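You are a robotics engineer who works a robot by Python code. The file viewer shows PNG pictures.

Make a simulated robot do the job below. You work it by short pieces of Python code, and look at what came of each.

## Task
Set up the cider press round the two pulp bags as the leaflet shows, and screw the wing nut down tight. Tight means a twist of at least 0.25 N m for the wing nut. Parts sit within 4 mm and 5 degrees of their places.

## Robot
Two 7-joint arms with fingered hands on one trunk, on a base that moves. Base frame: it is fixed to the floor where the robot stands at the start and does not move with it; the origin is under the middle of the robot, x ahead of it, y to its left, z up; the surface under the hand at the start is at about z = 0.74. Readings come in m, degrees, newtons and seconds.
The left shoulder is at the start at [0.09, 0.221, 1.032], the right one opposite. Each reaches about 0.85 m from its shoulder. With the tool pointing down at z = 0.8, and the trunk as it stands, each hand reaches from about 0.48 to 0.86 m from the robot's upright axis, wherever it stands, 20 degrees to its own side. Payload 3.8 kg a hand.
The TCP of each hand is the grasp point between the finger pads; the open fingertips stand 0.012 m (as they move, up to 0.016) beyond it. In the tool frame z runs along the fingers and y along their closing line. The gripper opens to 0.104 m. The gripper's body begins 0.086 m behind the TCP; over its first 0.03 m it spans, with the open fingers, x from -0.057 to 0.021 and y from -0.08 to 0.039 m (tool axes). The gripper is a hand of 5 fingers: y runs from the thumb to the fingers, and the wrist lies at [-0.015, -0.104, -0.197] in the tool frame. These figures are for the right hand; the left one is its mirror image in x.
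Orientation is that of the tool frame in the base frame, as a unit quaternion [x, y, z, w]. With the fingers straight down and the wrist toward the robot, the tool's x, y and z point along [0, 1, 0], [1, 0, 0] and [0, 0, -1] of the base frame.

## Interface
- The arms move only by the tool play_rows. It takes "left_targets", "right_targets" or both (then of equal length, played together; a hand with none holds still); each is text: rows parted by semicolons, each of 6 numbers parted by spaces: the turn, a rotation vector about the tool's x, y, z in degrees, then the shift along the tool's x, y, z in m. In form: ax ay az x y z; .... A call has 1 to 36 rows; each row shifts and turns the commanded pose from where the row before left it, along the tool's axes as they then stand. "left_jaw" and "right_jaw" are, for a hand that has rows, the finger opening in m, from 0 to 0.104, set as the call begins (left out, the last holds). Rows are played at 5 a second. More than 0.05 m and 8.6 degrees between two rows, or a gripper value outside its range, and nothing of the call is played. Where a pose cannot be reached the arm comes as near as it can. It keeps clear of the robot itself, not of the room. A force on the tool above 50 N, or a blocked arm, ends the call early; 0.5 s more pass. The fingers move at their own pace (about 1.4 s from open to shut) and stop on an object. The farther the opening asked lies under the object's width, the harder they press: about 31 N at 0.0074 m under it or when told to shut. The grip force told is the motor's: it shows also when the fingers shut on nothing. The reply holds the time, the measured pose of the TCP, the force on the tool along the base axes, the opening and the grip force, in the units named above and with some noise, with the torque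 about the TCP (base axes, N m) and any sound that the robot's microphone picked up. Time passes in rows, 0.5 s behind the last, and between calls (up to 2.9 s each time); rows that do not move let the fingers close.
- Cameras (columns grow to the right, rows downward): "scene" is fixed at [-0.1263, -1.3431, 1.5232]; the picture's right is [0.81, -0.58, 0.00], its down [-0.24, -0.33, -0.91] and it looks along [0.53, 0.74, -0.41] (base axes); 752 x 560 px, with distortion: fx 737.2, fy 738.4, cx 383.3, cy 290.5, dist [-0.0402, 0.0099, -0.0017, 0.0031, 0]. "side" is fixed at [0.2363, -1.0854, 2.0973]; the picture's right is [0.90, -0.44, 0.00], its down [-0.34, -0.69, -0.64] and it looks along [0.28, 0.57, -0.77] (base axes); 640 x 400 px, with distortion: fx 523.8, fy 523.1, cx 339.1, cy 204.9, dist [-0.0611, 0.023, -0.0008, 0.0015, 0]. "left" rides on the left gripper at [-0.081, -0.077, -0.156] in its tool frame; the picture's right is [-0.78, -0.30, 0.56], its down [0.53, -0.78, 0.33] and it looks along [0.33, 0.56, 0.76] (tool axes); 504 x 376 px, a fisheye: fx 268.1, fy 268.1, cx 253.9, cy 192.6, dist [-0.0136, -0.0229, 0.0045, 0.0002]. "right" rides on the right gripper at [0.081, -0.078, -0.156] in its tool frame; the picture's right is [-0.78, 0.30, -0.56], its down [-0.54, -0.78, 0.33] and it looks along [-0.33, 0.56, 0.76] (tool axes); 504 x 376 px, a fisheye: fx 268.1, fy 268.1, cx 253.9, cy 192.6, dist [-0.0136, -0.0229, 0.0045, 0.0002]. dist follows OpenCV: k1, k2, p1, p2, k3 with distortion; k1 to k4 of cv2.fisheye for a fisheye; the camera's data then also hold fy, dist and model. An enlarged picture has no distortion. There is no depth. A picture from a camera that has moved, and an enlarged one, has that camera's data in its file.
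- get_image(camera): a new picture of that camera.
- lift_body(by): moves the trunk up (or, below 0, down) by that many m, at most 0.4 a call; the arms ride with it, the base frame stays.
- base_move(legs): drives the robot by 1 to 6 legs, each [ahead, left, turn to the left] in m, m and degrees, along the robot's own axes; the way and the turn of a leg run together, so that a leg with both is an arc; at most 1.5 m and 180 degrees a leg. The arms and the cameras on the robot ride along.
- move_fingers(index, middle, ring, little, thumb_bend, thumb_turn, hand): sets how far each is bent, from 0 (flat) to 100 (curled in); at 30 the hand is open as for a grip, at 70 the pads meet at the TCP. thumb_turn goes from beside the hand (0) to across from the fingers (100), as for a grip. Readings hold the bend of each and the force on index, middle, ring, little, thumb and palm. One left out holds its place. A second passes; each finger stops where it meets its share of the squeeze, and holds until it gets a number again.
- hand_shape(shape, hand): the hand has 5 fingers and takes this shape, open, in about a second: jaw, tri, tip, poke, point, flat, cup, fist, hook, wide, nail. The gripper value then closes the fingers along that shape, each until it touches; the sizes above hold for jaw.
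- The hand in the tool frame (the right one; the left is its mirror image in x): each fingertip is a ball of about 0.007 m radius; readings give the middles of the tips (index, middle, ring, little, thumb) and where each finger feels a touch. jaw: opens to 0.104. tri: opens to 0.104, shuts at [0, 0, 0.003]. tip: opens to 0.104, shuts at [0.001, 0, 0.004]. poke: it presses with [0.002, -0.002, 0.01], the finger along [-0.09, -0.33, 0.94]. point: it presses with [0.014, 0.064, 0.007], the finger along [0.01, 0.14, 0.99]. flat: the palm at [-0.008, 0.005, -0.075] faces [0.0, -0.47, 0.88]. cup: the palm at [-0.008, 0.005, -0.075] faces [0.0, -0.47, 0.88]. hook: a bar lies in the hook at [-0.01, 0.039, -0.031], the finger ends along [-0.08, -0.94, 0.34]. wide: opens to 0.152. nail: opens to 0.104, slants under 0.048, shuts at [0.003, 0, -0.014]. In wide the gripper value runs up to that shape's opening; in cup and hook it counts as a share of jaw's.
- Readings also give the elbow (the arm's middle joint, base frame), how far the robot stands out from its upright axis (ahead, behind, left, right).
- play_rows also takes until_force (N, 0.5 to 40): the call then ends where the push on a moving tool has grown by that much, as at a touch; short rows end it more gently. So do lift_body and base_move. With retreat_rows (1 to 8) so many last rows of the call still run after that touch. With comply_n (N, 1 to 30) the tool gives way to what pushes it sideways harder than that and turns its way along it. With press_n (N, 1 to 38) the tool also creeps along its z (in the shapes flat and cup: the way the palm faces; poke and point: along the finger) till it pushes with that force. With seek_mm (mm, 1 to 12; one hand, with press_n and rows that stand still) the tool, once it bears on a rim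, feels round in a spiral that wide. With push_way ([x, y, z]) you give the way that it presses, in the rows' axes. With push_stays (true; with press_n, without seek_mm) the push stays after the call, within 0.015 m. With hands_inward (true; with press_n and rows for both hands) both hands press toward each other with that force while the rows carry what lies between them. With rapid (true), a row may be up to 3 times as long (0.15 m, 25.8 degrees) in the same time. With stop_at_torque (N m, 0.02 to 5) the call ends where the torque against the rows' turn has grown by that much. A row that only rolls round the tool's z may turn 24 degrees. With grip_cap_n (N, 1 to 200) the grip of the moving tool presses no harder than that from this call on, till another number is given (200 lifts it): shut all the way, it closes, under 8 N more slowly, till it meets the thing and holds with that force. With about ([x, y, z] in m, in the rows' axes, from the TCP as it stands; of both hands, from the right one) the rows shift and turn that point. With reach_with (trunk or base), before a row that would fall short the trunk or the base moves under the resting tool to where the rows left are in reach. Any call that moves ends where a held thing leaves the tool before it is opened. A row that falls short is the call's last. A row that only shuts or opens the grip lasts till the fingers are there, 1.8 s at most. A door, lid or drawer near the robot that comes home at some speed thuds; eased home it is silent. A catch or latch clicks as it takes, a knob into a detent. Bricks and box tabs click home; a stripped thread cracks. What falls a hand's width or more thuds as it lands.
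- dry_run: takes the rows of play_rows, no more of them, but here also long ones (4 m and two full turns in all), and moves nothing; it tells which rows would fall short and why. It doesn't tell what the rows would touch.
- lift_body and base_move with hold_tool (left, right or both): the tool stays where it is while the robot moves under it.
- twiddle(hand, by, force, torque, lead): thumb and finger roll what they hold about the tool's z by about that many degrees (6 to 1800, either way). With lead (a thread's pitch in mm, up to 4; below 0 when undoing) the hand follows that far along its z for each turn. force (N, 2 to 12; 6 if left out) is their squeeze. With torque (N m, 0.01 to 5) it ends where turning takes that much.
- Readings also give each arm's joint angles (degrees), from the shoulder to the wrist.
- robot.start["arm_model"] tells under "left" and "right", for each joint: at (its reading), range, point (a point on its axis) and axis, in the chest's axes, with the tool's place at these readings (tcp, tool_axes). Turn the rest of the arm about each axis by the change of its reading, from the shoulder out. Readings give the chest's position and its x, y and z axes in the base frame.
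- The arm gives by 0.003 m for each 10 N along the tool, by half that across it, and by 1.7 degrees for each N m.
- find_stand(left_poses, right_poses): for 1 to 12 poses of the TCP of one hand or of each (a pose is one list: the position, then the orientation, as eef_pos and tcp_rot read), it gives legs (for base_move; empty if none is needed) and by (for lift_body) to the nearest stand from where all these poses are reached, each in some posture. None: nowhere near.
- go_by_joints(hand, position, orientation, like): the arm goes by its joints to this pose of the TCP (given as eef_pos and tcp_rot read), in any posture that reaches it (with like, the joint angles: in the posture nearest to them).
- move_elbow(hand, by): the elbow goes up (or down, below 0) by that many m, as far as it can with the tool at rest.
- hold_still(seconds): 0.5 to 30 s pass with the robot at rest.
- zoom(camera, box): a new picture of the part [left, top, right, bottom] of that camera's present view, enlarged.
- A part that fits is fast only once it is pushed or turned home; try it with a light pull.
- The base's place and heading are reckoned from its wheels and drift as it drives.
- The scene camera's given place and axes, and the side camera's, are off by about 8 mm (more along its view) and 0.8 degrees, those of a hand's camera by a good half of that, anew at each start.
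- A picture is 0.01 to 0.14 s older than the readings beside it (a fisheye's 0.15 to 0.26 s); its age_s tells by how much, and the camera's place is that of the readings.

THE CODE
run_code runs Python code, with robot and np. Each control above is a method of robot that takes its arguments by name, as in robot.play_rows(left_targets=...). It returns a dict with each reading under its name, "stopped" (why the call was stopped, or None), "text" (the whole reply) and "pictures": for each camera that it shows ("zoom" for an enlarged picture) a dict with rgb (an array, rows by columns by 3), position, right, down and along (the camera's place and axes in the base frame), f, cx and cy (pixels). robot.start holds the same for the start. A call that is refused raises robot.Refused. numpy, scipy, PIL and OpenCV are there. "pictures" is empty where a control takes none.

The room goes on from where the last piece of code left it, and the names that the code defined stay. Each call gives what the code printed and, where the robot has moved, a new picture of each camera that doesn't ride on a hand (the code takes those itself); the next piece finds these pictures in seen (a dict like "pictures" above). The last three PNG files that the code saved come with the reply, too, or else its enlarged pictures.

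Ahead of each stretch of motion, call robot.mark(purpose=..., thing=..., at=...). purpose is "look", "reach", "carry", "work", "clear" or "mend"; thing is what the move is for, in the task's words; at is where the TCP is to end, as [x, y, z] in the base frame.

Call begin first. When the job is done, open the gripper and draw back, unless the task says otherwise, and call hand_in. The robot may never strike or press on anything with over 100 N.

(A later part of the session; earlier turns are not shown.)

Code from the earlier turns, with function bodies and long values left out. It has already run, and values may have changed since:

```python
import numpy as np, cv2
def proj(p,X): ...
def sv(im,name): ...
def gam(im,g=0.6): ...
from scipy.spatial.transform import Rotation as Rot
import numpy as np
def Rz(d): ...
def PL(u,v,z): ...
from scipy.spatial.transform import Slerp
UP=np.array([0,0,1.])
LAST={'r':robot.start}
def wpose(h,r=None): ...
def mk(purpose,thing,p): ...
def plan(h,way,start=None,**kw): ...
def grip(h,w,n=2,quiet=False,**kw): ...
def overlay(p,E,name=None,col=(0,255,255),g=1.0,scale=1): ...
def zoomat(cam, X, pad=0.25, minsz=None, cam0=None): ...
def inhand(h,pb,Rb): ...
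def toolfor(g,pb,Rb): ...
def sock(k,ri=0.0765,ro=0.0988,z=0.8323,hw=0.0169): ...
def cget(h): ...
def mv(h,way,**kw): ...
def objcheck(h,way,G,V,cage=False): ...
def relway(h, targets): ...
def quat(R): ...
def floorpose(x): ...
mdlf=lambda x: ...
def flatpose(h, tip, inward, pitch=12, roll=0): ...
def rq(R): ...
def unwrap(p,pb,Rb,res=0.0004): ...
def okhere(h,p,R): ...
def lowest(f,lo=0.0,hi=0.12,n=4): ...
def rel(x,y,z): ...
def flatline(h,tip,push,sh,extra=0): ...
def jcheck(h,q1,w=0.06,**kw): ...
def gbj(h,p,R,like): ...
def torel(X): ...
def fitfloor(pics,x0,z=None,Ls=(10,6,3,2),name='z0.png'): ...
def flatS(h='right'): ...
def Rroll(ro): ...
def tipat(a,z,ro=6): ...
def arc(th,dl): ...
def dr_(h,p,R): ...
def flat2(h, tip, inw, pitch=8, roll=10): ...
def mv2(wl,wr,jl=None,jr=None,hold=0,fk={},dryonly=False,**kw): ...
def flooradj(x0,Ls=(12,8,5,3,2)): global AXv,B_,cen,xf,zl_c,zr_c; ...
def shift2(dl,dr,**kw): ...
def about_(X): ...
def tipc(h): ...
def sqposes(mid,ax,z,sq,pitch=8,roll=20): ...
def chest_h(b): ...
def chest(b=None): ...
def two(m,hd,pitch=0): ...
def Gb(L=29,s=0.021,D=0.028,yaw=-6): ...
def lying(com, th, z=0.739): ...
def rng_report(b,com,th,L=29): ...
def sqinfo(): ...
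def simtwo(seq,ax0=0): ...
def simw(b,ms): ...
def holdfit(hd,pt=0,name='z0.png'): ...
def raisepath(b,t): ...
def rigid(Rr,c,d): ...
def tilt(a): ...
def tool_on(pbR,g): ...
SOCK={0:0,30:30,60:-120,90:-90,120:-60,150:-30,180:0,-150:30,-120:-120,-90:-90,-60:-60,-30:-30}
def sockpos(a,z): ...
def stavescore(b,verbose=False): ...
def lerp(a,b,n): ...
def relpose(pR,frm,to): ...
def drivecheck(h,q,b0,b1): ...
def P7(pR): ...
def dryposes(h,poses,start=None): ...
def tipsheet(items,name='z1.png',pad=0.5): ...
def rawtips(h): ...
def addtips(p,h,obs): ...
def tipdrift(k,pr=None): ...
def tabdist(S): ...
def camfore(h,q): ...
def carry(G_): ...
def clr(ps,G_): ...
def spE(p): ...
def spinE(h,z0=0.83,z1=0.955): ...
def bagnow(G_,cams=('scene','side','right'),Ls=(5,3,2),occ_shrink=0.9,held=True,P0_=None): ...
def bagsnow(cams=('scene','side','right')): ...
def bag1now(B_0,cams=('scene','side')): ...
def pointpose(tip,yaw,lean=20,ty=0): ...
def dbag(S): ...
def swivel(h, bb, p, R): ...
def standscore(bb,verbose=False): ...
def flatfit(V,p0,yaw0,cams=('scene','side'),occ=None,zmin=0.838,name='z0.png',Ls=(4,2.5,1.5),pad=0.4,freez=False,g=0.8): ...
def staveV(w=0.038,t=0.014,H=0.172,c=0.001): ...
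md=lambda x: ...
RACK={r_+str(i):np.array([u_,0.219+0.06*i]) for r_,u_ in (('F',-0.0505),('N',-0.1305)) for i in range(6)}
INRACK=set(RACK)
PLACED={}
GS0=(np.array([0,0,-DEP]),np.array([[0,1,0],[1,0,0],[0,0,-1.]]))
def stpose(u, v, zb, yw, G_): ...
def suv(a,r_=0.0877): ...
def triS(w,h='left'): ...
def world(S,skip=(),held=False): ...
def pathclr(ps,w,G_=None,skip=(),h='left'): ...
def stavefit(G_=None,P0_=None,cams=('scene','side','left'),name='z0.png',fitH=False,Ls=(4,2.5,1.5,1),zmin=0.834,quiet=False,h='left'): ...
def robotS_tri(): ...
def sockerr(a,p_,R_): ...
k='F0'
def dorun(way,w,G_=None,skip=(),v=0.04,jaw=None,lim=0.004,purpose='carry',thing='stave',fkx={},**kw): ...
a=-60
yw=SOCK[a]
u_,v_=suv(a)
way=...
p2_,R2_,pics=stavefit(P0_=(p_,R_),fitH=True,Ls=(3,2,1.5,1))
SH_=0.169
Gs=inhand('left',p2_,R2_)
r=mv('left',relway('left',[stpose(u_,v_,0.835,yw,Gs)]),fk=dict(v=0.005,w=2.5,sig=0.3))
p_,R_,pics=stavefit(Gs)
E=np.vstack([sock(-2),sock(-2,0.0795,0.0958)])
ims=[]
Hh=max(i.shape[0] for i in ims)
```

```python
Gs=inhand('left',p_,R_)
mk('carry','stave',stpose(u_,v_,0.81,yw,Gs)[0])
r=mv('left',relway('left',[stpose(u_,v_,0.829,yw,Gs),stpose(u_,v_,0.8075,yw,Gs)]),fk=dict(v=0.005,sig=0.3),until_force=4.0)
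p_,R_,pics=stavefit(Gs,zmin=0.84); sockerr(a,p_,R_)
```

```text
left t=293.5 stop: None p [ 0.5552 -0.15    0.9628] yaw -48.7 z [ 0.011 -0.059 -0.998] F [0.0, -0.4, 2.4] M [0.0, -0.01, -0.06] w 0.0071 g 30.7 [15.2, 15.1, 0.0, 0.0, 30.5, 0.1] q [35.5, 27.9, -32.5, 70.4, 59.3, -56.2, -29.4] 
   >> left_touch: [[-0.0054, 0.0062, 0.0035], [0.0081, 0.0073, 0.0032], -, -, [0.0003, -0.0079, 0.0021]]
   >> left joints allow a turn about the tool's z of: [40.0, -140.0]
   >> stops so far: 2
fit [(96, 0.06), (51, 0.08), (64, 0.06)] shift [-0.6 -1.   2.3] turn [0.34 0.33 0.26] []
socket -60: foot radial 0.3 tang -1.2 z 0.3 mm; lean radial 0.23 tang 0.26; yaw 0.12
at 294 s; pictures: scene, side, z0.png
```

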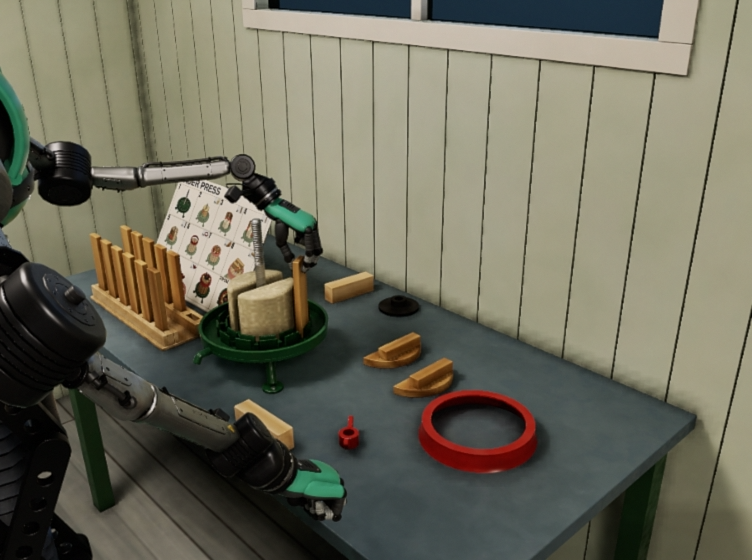

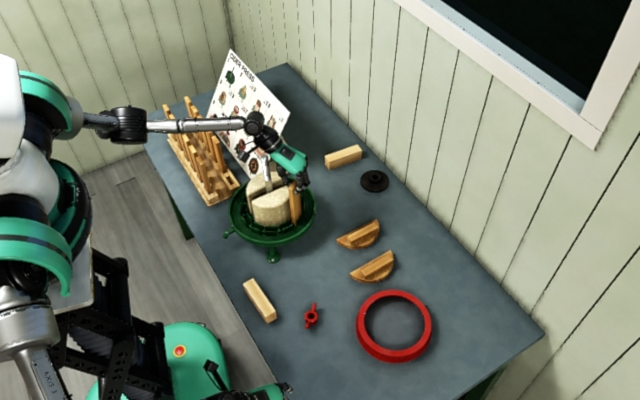

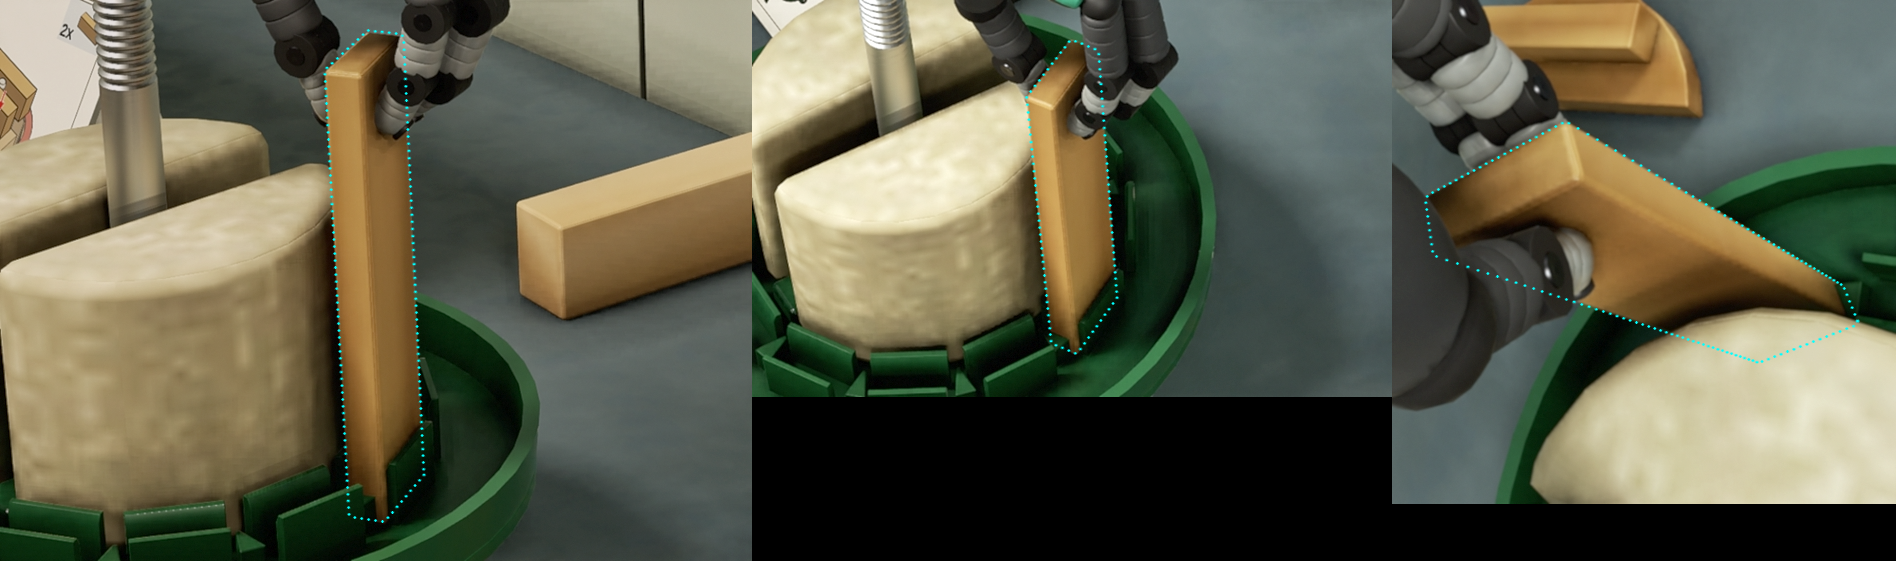

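```python
def release(a,P,w=0.036):
    mk('clear','stave',wpose('left')[0]); r=grip('left',w,n=1,quiet=True); f=max(r['left_finger forces'][:5]); PLACED[a]=P
    print('released, force',f,'w',r['left_gripper_width']); return f<0.6
def pick(k,via,cap=12):
    p_,R_=cget('left'); gp=toolfor(GS0,PL(*RACK[k],0.917),Rz(6.7)); sl=Slerp([0,1],Rot.from_matrix([R_,gp[1]]))
    way=[(p_+0.042*UP,R_)]+[(PL(*x_),sl(t_).as_matrix()) for x_,t_ in via]+[(gp[0]+0.05*UP,gp[1]),gp+(0.02,)]
    r=dorun(way,0.038,skip=(k,),v=0.045,jaw=0.038,purpose='reach')
    if r is None or r['stopped']: return None
    print('off',np.round((wpose('left')[0]-gp[0])*1e3,1))
    r=grip('left',0.0,n=1,grip_cap_n=cap,quiet=True); print(r['left_gripper_width'],r['left_finger forces'])
    P=stavefit(P0_=(PL(*RACK[k],0.917),Rz(6.7)),zmin=0.78,name='z1.png'); return inhand('left',*P[:2])
if release(a,(p_,R_)):
    k='N0'; Gs=pick(k,[((0.072,-0.03,1.06),0.2),((0.0,0.12,1.05),0.7)])
    P=stavefit(P0_=PLACED[-60],cams=('scene','side'),zmin=0.84); sockerr(-60,*P[:2]); PLACED[-60]=P[:2]
```

```text
released, force 0.1 w 0.0365
15 {'h-spindle': 0.022, 'h-rack': 0.022, 'h-staves': 0.01} 
left t=298.7 stop: None p [0.3478 0.1259 0.9001] yaw 6.4 z [-0.004  0.    -1.   ] F [0.0, -0.3, 0.1] M [-0.02, -0.01, 0.0] w 0.0383 g 0.0 [0.0, 0.0, 0.0, 0.1, 0.0, 0.0] q [-36.8, 47.0, 10.7, 112.0, 24.5, -43.3, 34.4] 
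   >> left joints allow a turn about the tool's z of: [30.0, -220.0]
   >> stops so far: 2
off [ 0.1  0.4 -0.9]
0.0092 [4.3, 4.9, 0.1, 0.0, 9.1, 0.0]
fit [(97, 0.09), (56, 0.14), (69, 0.13)] shift [-3.5  0.9  3.4] turn [-0.29 -1.06 -0.22] []
fit [(117, 0.05), (74, 0.08)] shift [-0.6  0.6 -0.9] turn [-0.15 -0.21  0.93] []
socket -60: foot radial 0.2 tang -1.1 z -0.6 mm; lean radial -0.02 tang 0.18; yaw 1.05
at 300 s; pictures: scene, side, z1.png, z0.png
```

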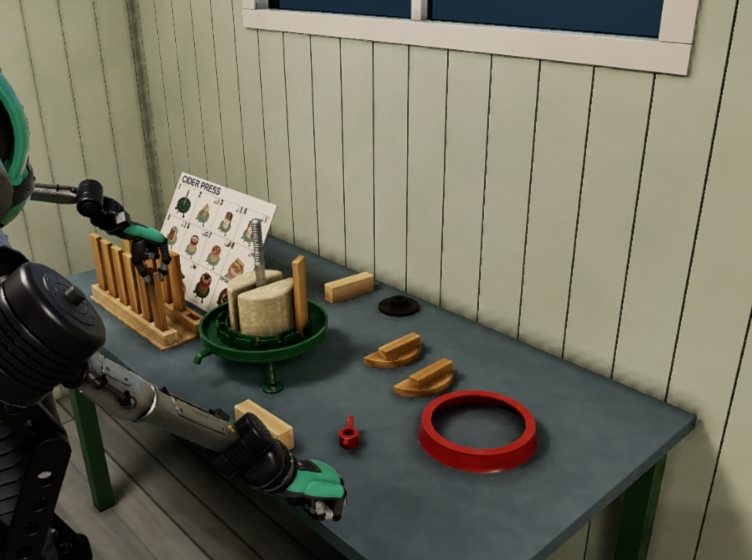

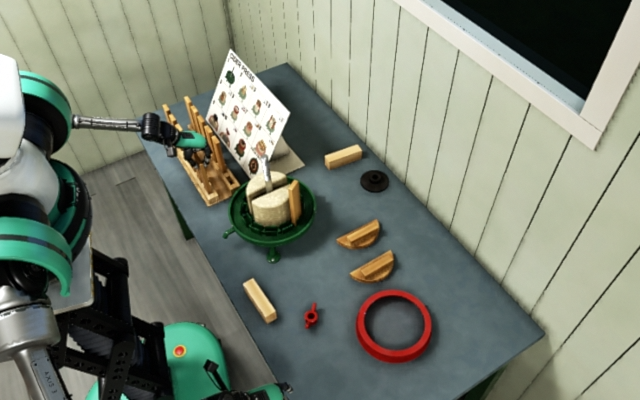

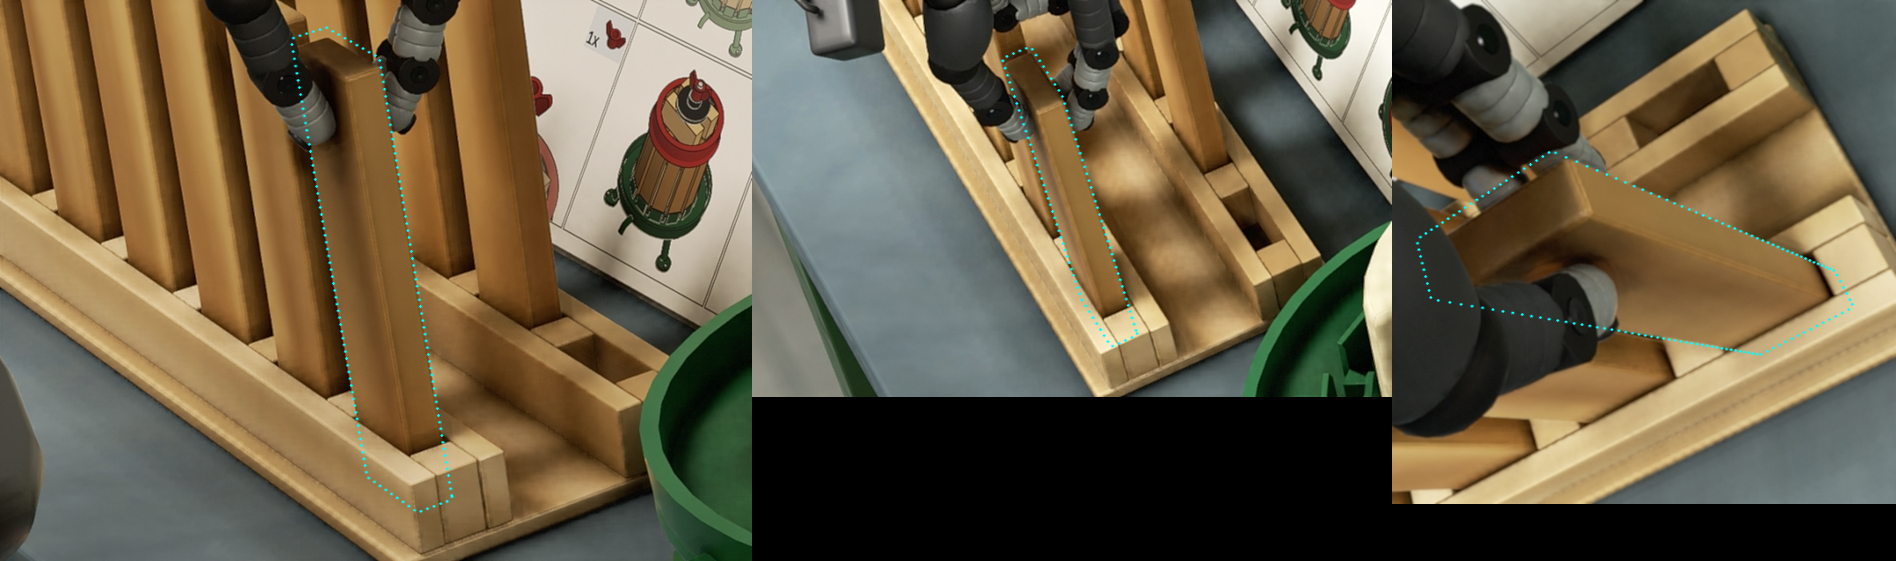

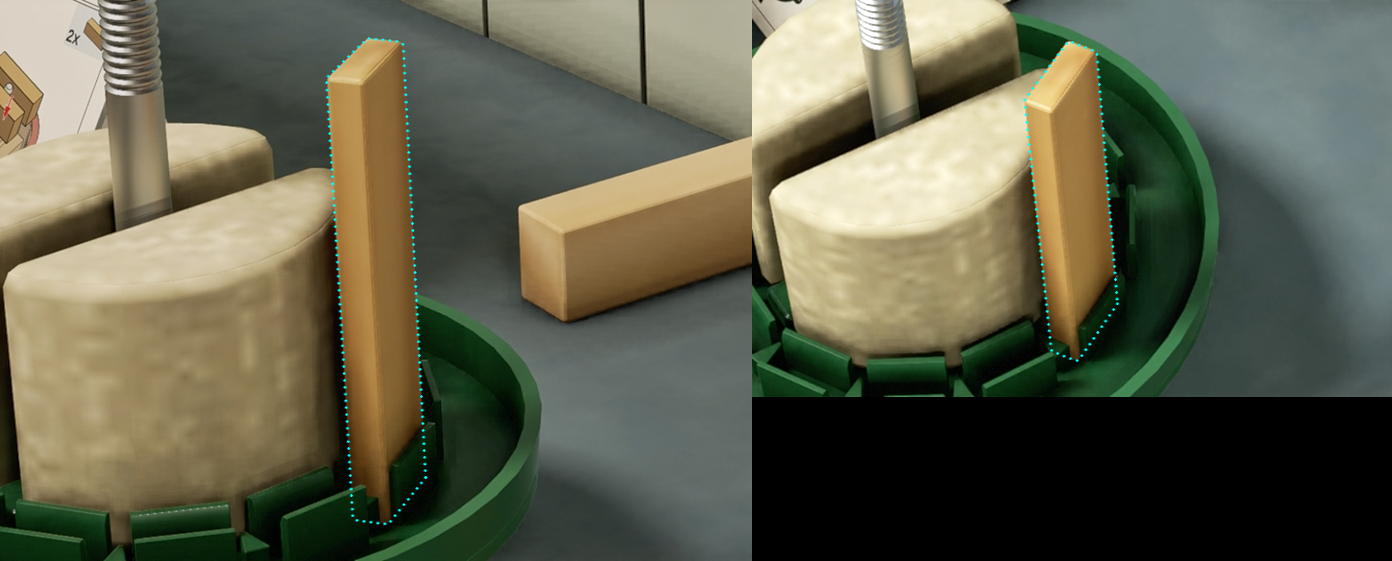

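```python
def fixz(G_):
    p_,R_=wpose('left'); P=p_+R_@G_[0]; Rb_=R_@G_[1]; P=P+Rb_[:,2]*(0.9172-P[2]); return inhand('left',P,Rb_)
def spol(a,r_,dt,zb,yw,G_):
    u_,v_=suv(a,r_); return stpose(u_-dt*np.sin(np.radians(a)),v_+dt*np.cos(np.radians(a)),zb,yw,G_)
def hover(k,a,via,G_,side=1,zin=0.925,v=0.042):
    yw=SOCK[a]; p_,R_=cget('left')
    way=[(p_+0.05*UP,R_)]+[stpose(*x_[:3],x_[3]*yw,G_) for x_ in via]+[spol(a,0.101,0.016*side,zin,yw,G_),spol(a,0.094,0.007*side,min(0.872,zin-0.012),yw,G_),spol(a,0.089,0.002*side,0.840,yw,G_)+(0.02,)]
    r=dorun(way,0.012,G_,skip=(k,),v=v,lim=0.003)
    if r is None: return None
    INRACK.discard(k); p_,R_,pics=stavefit(G_,Ls=(7,4,2.5,1.5,1)); sockerr(a,p_,R_); return inhand('left',p_,R_)
Gs=fixz(Gs); a=-30
Gs=hover(k,a,[(-0.09,0.18,0.88,0.1),(0.0,0.115,0.94,0.4),(0.07,0.04,0.945,0.7)],Gs)
```

```text
16 {'h-rack': 0.026, 'h-staves': 0.02, 's-base': 0.008, 's-bag0': 0.01, 's-bag1': 0.023, 's-rack': 0.022, 's-staves': 0.009} 
left t=304.1 stop: None p [ 0.587  -0.1149  0.9903] yaw -23.3 z [-0.018  0.013 -1.   ] F [0.2, 0.1, -0.1] M [-0.01, -0.01, -0.01] w 0.008 g 12.3 [5.8, 6.0, 0.1, 0.0, 11.7, 0.0] q [39.2, 29.6, -35.5, 73.9, 39.4, -59.7, 5.6] 
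   >> left_touch: [[-0.0092, 0.0056, 0.0042], [0.0086, 0.0041, 0.0046], -, -, [-0.0004, -0.0086, 0.0028]]
   >> left joints allow a turn about the tool's z of: [60.0, -100.0]
   >> stops so far: 2
fit [(28, 0.13), (41, 0.11), (44, 0.09)] shift [0.3 0.  2.4] turn [1.13 2.22 0.43] []
socket -30: foot radial -5.6 tang -0.9 z 30.9 mm; lean radial 2.52 tang 0.04; yaw 0.50
at 304 s; pictures: scene, side, z0.png
```

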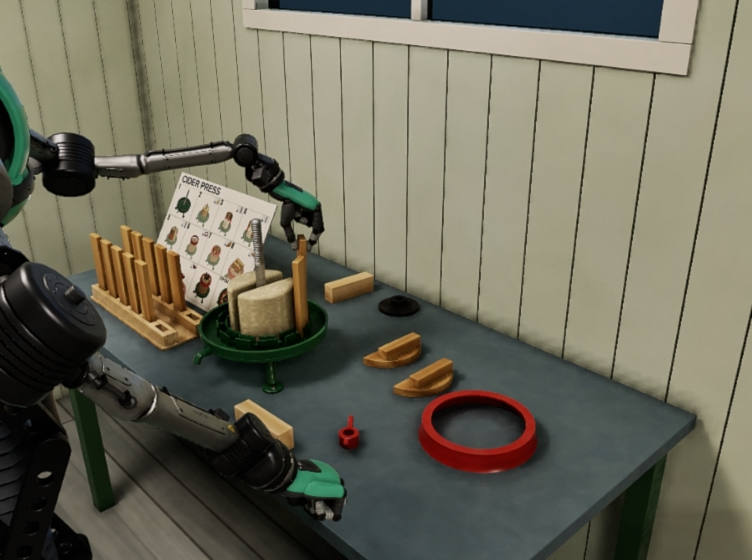

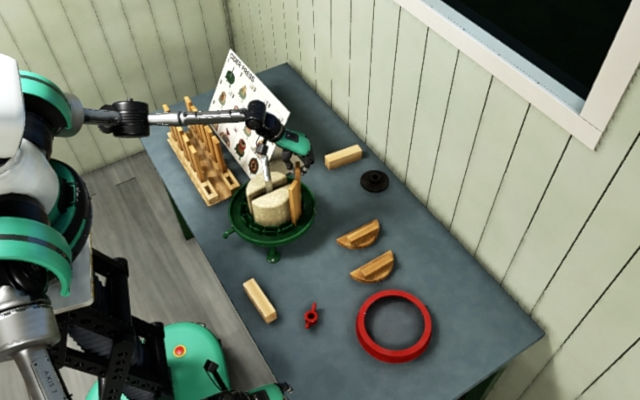

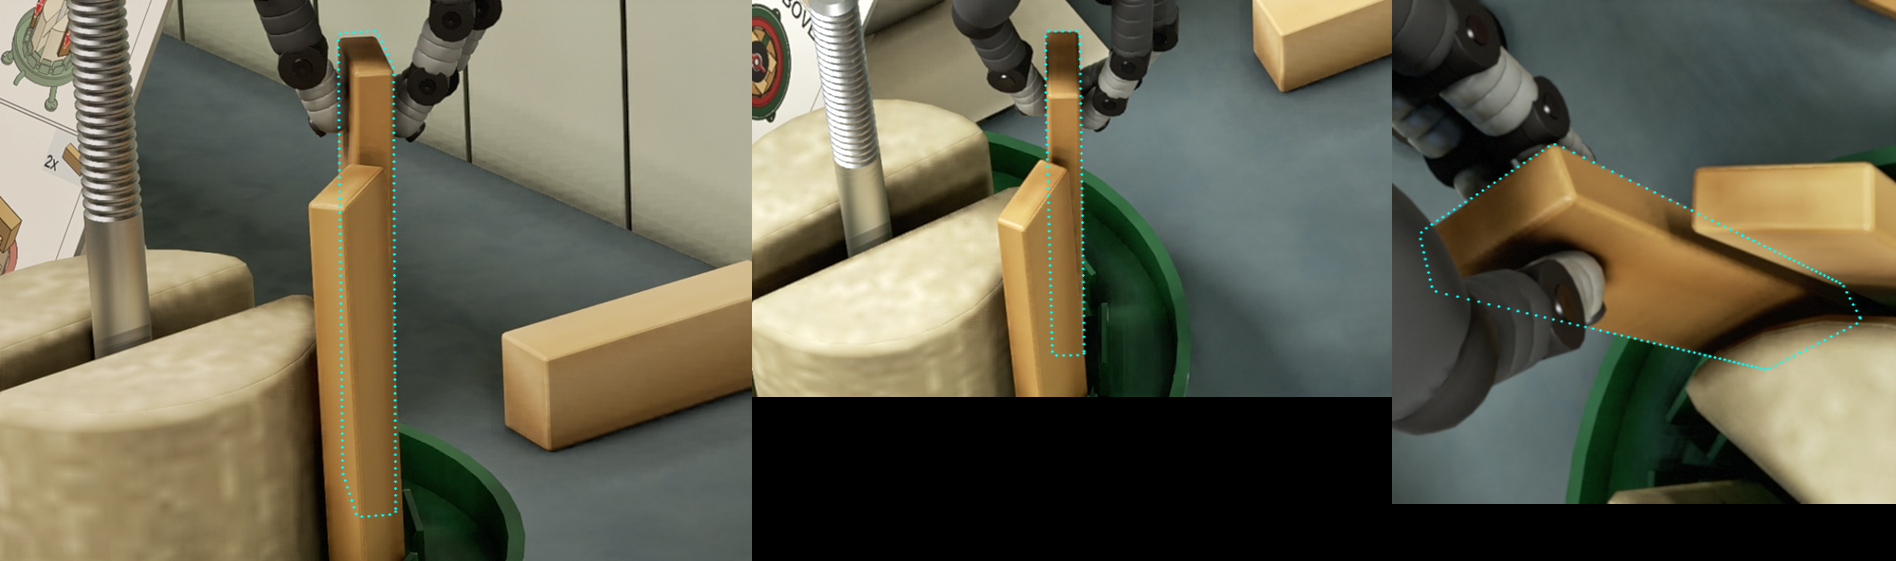

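```python
def seat(a,G_,tol=(0.0013,0.002),zmouth=0.835,cams=('scene','side','left')):
    yw=SOCK[a]; u_,v_=suv(a); mk('carry','stave',stpose(u_,v_,0.81,yw,G_)[0])
    r=mv('left',relway('left',[stpose(u_,v_,zmouth,yw,G_)]),fk=dict(v=0.006,w=3,sig=0.3),quiet=True)
    p_,R_,pics=stavefit(G_,name='z1.png',cams=cams); e,t,y_=sockerr(a,p_,R_); G_=inhand('left',p_,R_)
    if abs(e[0])>0.003 or abs(e[1])>0.004: print('NOT INSERTED'); return None,G_
    r=mv('left',relway('left',[stpose(u_,v_,0.8315,yw,G_)+(0.003,),stpose(u_,v_,0.8075,yw,G_)]),fk=dict(v=0.005,sig=0.3),until_force=4.0)
    zf=(lambda p,R: (p+R@G_[0])[2]-SH_)(*wpose('left')); print('foot z by the arm %.4f'%zf)
    p_,R_,pics=stavefit(G_,zmin=0.84,cams=cams); e,t,y_=sockerr(a,p_,R_)
    return ((p_,R_) if zf<0.8125 else None),G_
P,Gs=seat(a,Gs)
```

```text
fit [(63, 0.09), (49, 0.12), (41, 0.05)] shift [ 0.5 -1.8 -0.8] turn [-0.59  0.42  0.21] []
socket -30: foot radial -0.5 tang -1.4 z 25.8 mm; lean radial 0.38 tang 0.62; yaw 0.19
left t=306.7 stop: stopped in row 6 (left hand): the force on the tool changed by as much as was asked; the commanded pose now lies on the row's line, as far along as the tool got p [ 0.5869 -0.1115  0.9738] yaw -23.8 z [ 0.036  0.003 -0.999] F [-0.1, -0.1, -0.1] M [-0.02, 0.02, 0.02] w 0.0086 g 11.9 [5.8, 6.3, 0.0, 0.0, 12.1, 0.0] q [36.1, 30.2, -35.2, 74.5, 38.2, -54.2, 5.0] 
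   >> left_touch: [[-0.0096, 0.0052, 0.0039], [0.0094, 0.0038, 0.0037], -, -, [0.0004, -0.0092, 0.0024]]
   >> left joints allow a turn about the tool's z of: [60.0, -110.0]
   >> stops so far: 2
   >> stopped in row 6 (left hand): the force on the tool changed by as much as was asked; the commanded pose now lies on the row's line, as far along as the tool got
foot z by the arm 0.8233
fit [(46, 0.09), (33, 0.09), (34, 0.09)] shift [ 0.1  0.9 -0.8] turn [0.12 0.54 0.11] []
socket -30: foot radial -0.1 tang 1.1 z 12.6 mm; lean radial 0.13 tang 0.15; yaw 0.30
at 307 s; pictures: scene, side, z1.png, z0.png
```

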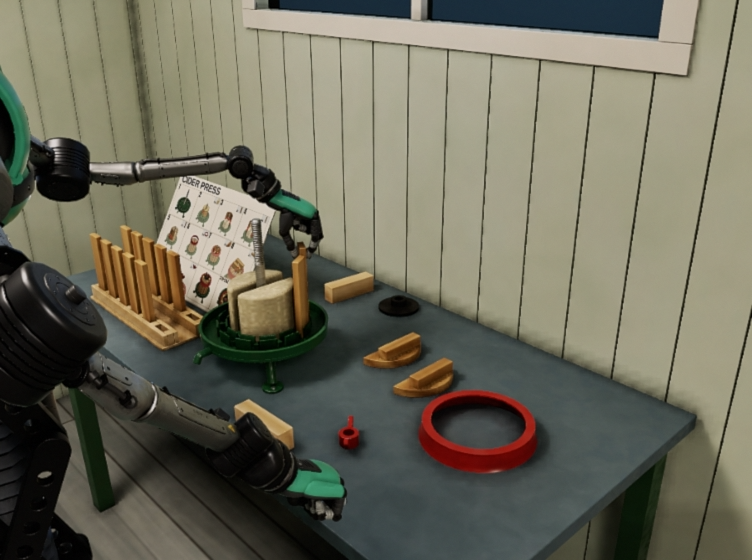

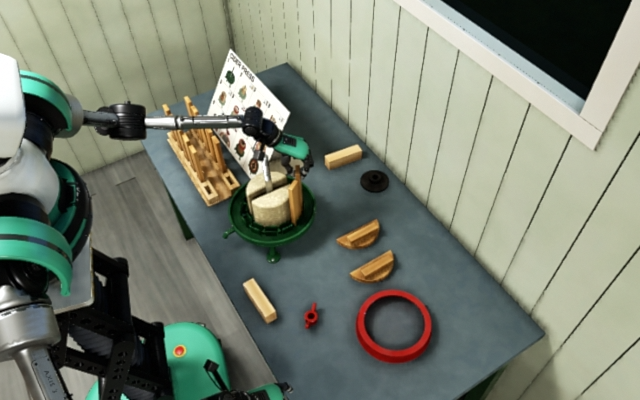

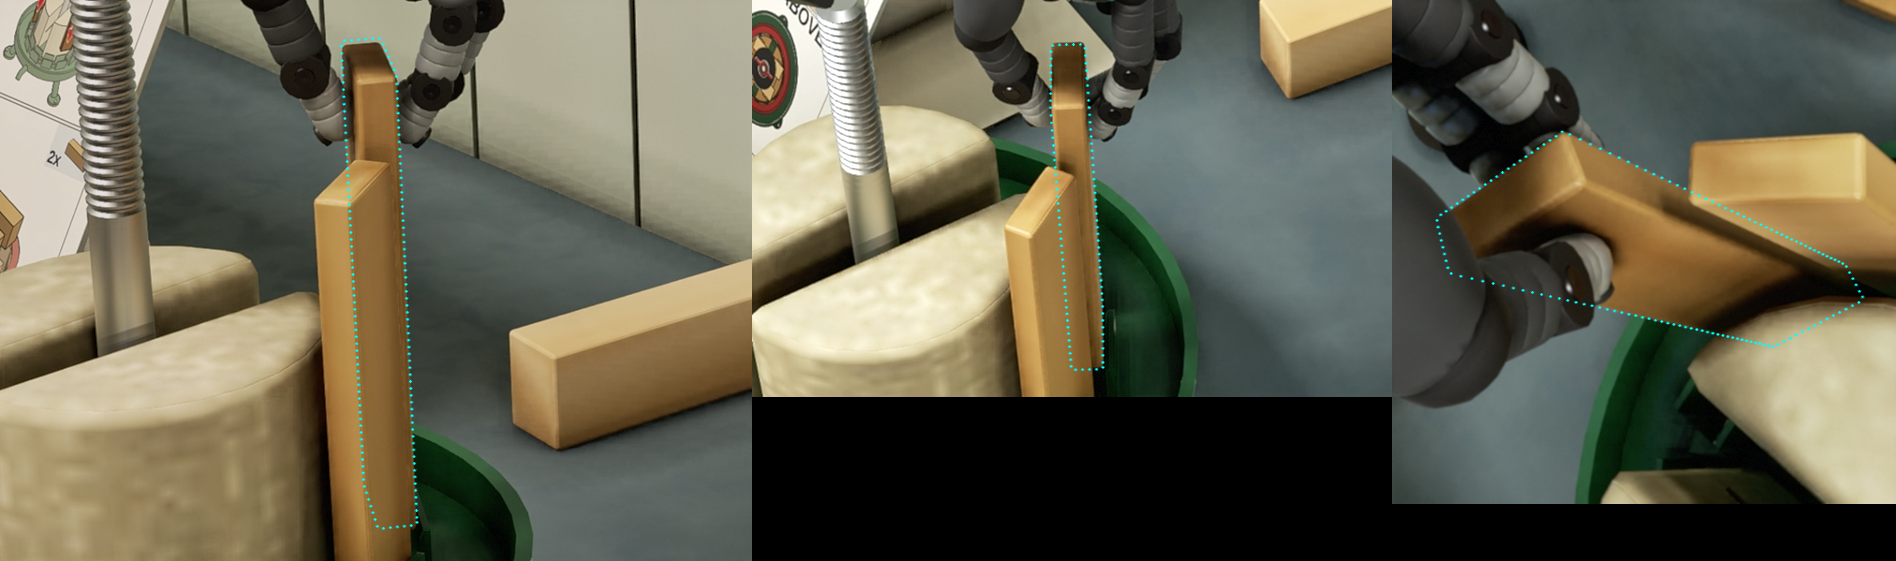

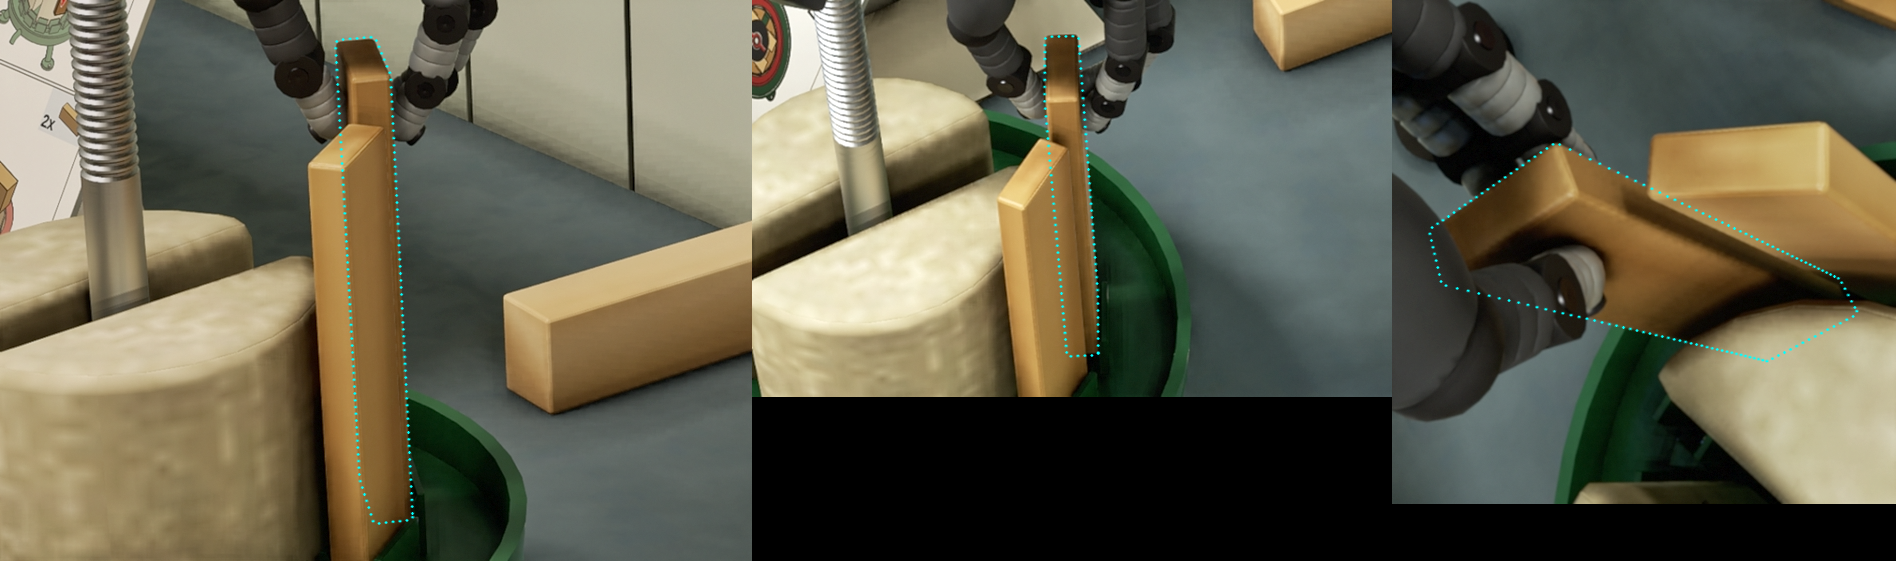

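```python
p_,R_,pics=stavefit(Gs,zmin=0.84,quiet=True); Gs=inhand('left',p_,R_); yw=SOCK[a]
r=mv('left',relway('left',[spol(a,0.0877,-0.001,0.824,yw,Gs)+(0.002,),spol(a,0.0877,-0.001,0.8075,yw,Gs)]),fk=dict(v=0.005,sig=0.3),until_force=4.0)
zf=(lambda p,R: (p+R@Gs[0])[2]-SH_)(*wpose('left')); print('foot z by the arm %.4f'%zf)
p_,R_,pics=stavefit(Gs,zmin=0.84); e,t,y_=sockerr(a,p_,R_)
ims=[]
for c in ('scene','side'):
    p=zoomat(c,np.vstack([sock(-3),sock(-4)])[:,:3],pad=0.15); im=np.ascontiguousarray(gam(p['rgb'],0.5).copy())
    for aa in (-105,-135,-75):
        for u in proj(p,np.array([PL(*suv(aa,r__),0.822) for r__ in np.arange(0.076,0.102,0.002)])): cv2.circle(im,(int(round(u[0])),int(round(u[1]))),1,(255,0,255),-1)
    ims.append(im)
Hh=max(i.shape[0] for i in ims); sv(np.hstack([cv2.copyMakeBorder(i,0,Hh-i.shape[0],0,0,0) for i in ims]),'z1.png')
```

```text
left t=308.3 stop: stopped in row 5 (left hand): the force on the tool changed by as much as was asked; the commanded pose now lies on the row's line, as far along as the tool got p [ 0.5848 -0.1141  0.9721] yaw -24.3 z [ 0.036  0.002 -0.999] F [-0.7, 1.0, -0.9] M [-0.02, -0.04, -0.01] w 0.0076 g 12.2 [5.3, 6.1, 0.1, 0.0, 11.3, 0.0] q [36.1, 30.1, -35.3, 74.5, 38.3, -54.2, 4.7] 
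   >> left_touch: [[-0.008, 0.0039, 0.0045], [0.0089, 0.0037, 0.0039], -, -, [0.0007, -0.01, 0.0027]]
   >> left joints allow a turn about the tool's z of: [60.0, -110.0]
   >> stops so far: 2
   >> stopped in row 5 (left hand): the force on the tool changed by as much as was asked; the commanded pose now lies on the row's line, as far along as the tool got
foot z by the arm 0.8209
fit [(36, 0.16), (29, 0.11), (32, 0.07)] shift [0.9 0.5 1. ] turn [ 0.38 -0.38 -0.78] []
socket -30: foot radial 0.1 tang 0.2 z 11.9 mm; lean radial -0.08 tang -0.36; yaw -0.89
at 308 s; pictures: scene, side, z0.png, z1.png
```

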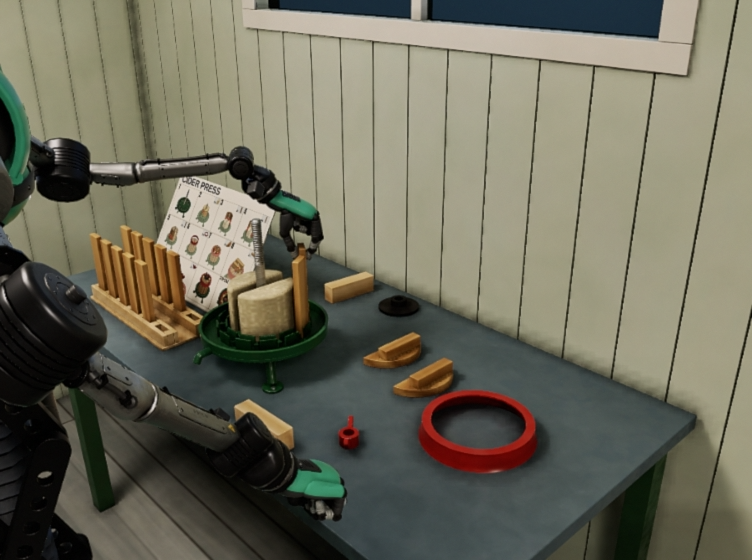

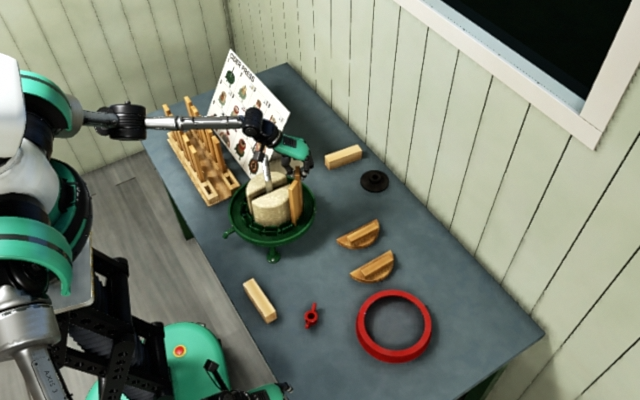

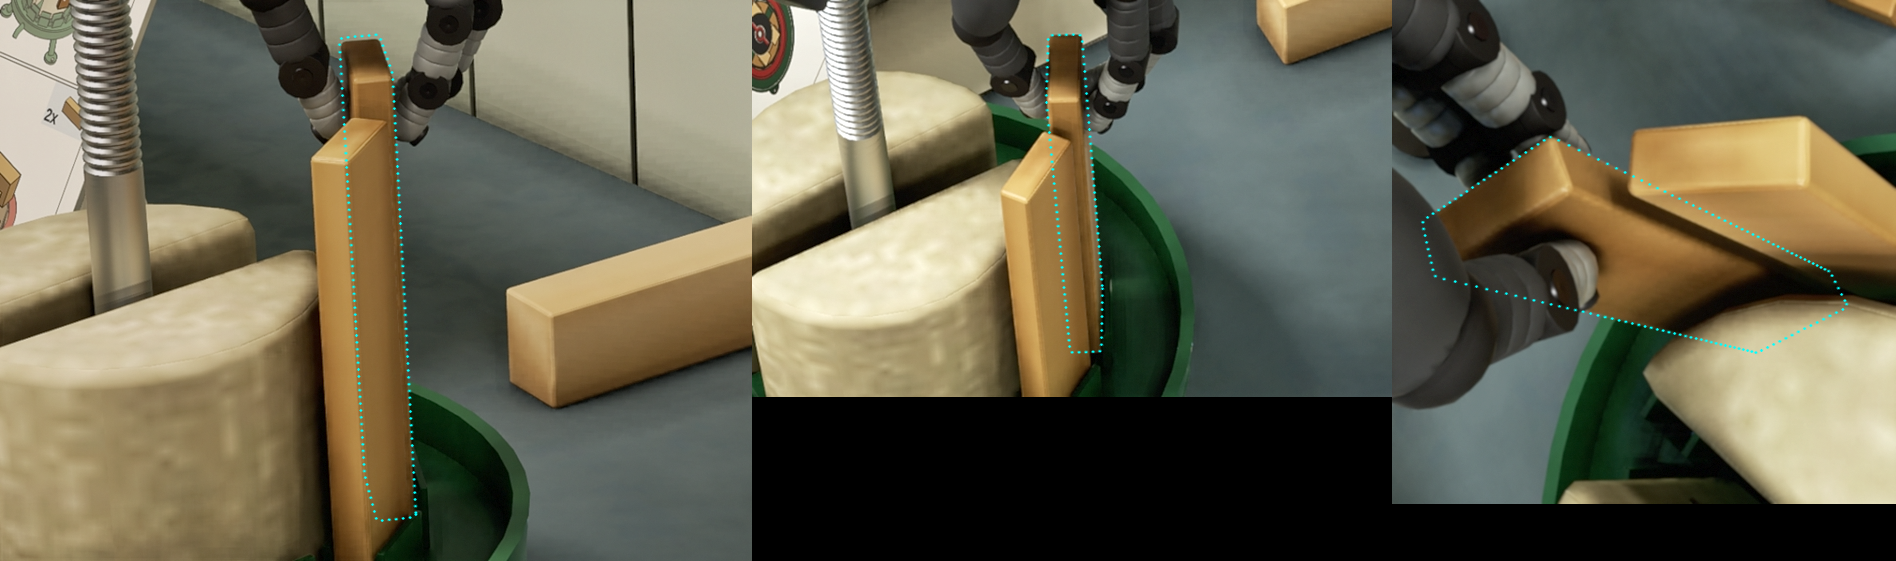

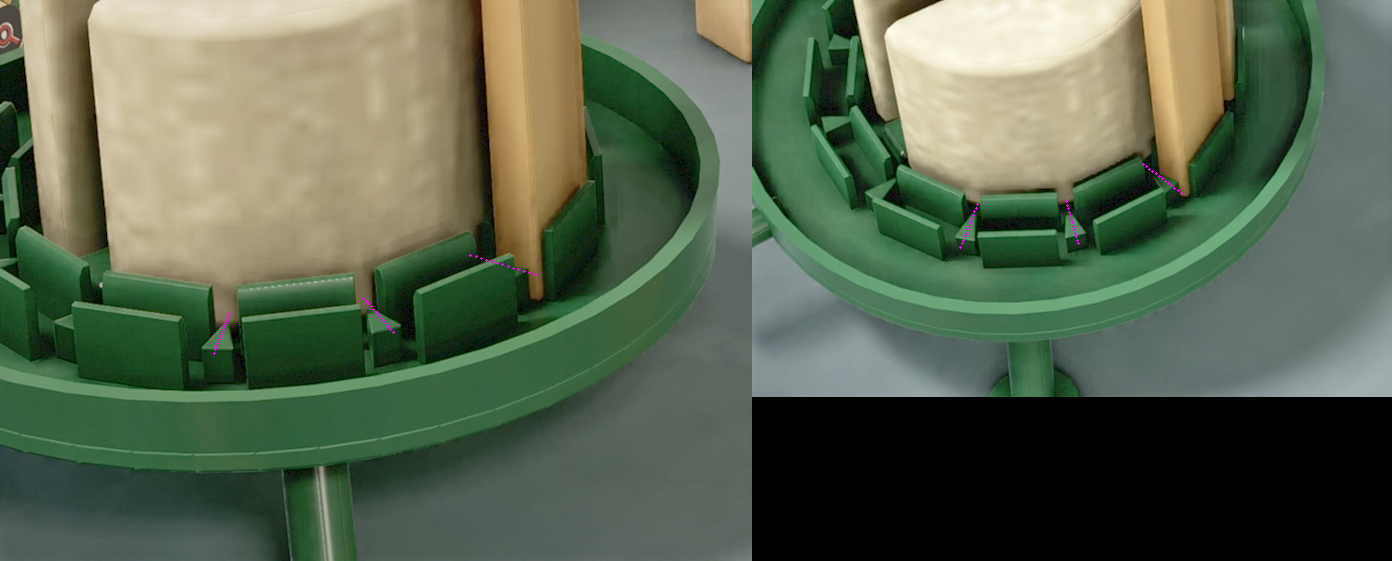

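```python
Ra=Rz(6.7+a); c_=sockpos(a,0.822); ims=[]; ZZ=[]
for c in ('scene','side'):
    p=zoomat(c,np.array([c_+Ra@[0.007,-0.0186,0]+d_ for d_ in ([0.02,0,0.015],[-0.02,0,-0.015])]),pad=0.1); ZZ.append(p); im=np.ascontiguousarray(gam(p['rgb'],0.5).copy())
    for t_ in (-0.0226,-0.0186,-0.0146):
        u=proj(p,c_+Ra@[0.007,t_,0])[0]; cv2.circle(im,(int(round(u[0])),int(round(u[1]))),1,(255,0,255),-1); print(c,t_,u)
    ims.append(cv2.resize(im,None,fx=1.3,fy=1.3,interpolation=cv2.INTER_CUBIC))
Hh=max(i.shape[0] for i in ims); sv(np.hstack([cv2.copyMakeBorder(i,0,Hh-i.shape[0],0,0,0) for i in ims]),'z1.png')
```

```text
scene -0.0226 [379.4105 284.59  ]
scene -0.0186 [377.5195 278.7933]
scene -0.0146 [375.6369 273.0228]
side -0.0226 [321.4257 206.2554]
side -0.0186 [321.4217 199.2428]
side -0.0146 [321.4177 192.252 ]
at 308 s; pictures: z1.png
```

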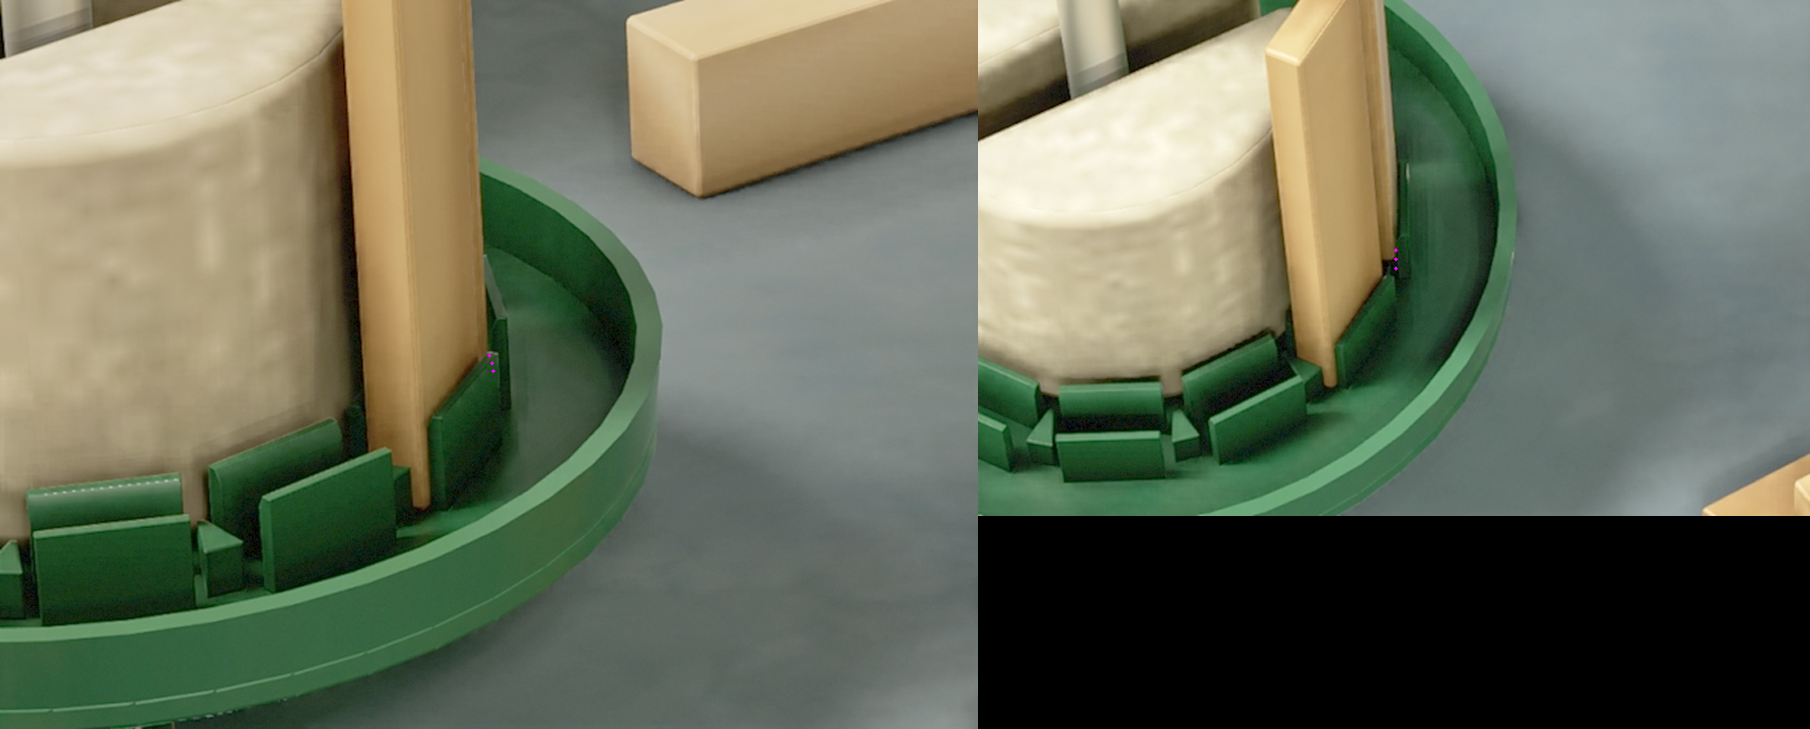

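```python
def nudge(a,G_,dt,dr=0):
    p_,R_=cget('left'); Ra=Rz(6.7+a); d=Ra@[dr,dt,0]; zf=(lambda p,R: (p+R@G_[0])[2]-SH_)(*wpose('left'))
    r=mv('left',[(p_+0.0025*UP+0.5*d,R_,0.002),(p_+0.002*UP+d,R_,0.001),(p_+d+UP*(0.8075-zf),R_)],fk=dict(v=0.005,sig=0.2),until_force=4.0)
    zf=(lambda p,R: (p+R@G_[0])[2]-SH_)(*wpose('left')); print('foot z by the arm %.4f'%zf)
    p_,R_,pics=stavefit(G_,zmin=0.84); e,t,y_=sockerr(a,p_,R_); return ((p_,R_) if zf<0.8125 else None)
Gs=inhand('left',p_,R_); P=nudge(a,Gs,-0.002)
```

```text
left t=310.7 stop: stopped in row 8 (left hand): the force on the tool changed by as much as was asked; the commanded pose now lies on the row's line, as far along as the tool got p [ 0.5842 -0.1168  0.9619] yaw -24.3 z [ 0.036  0.002 -0.999] F [1.1, -1.0, 1.4] M [0.0, -0.01, -0.02] w 0.0077 g 12.1 [5.9, 6.0, 0.1, 0.0, 11.8, 0.0] q [35.6, 29.3, -35.6, 73.1, 37.8, -52.7, 4.4] 
   >> left_touch: [[-0.0085, 0.0042, 0.0042], [0.0092, 0.0038, 0.0037], -, -, [0.0005, -0.0097, 0.0029]]
   >> left joints allow a turn about the tool's z of: [60.0, -100.0]
   >> stops so far: 2
   >> stopped in row 8 (left hand): the force on the tool changed by as much as was asked; the commanded pose now lies on the row's line, as far along as the tool got
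foot z by the arm 0.8116
fit [(45, 0.14), (24, 0.07), (23, 0.11)] shift [-0.3  0.2 -1.1] turn [0.12 0.06 0.1 ] []
socket -30: foot radial -0.1 tang -2.2 z 0.5 mm; lean radial 0.02 tang -0.44; yaw -0.79
at 311 s; pictures: scene, side, z0.png
```

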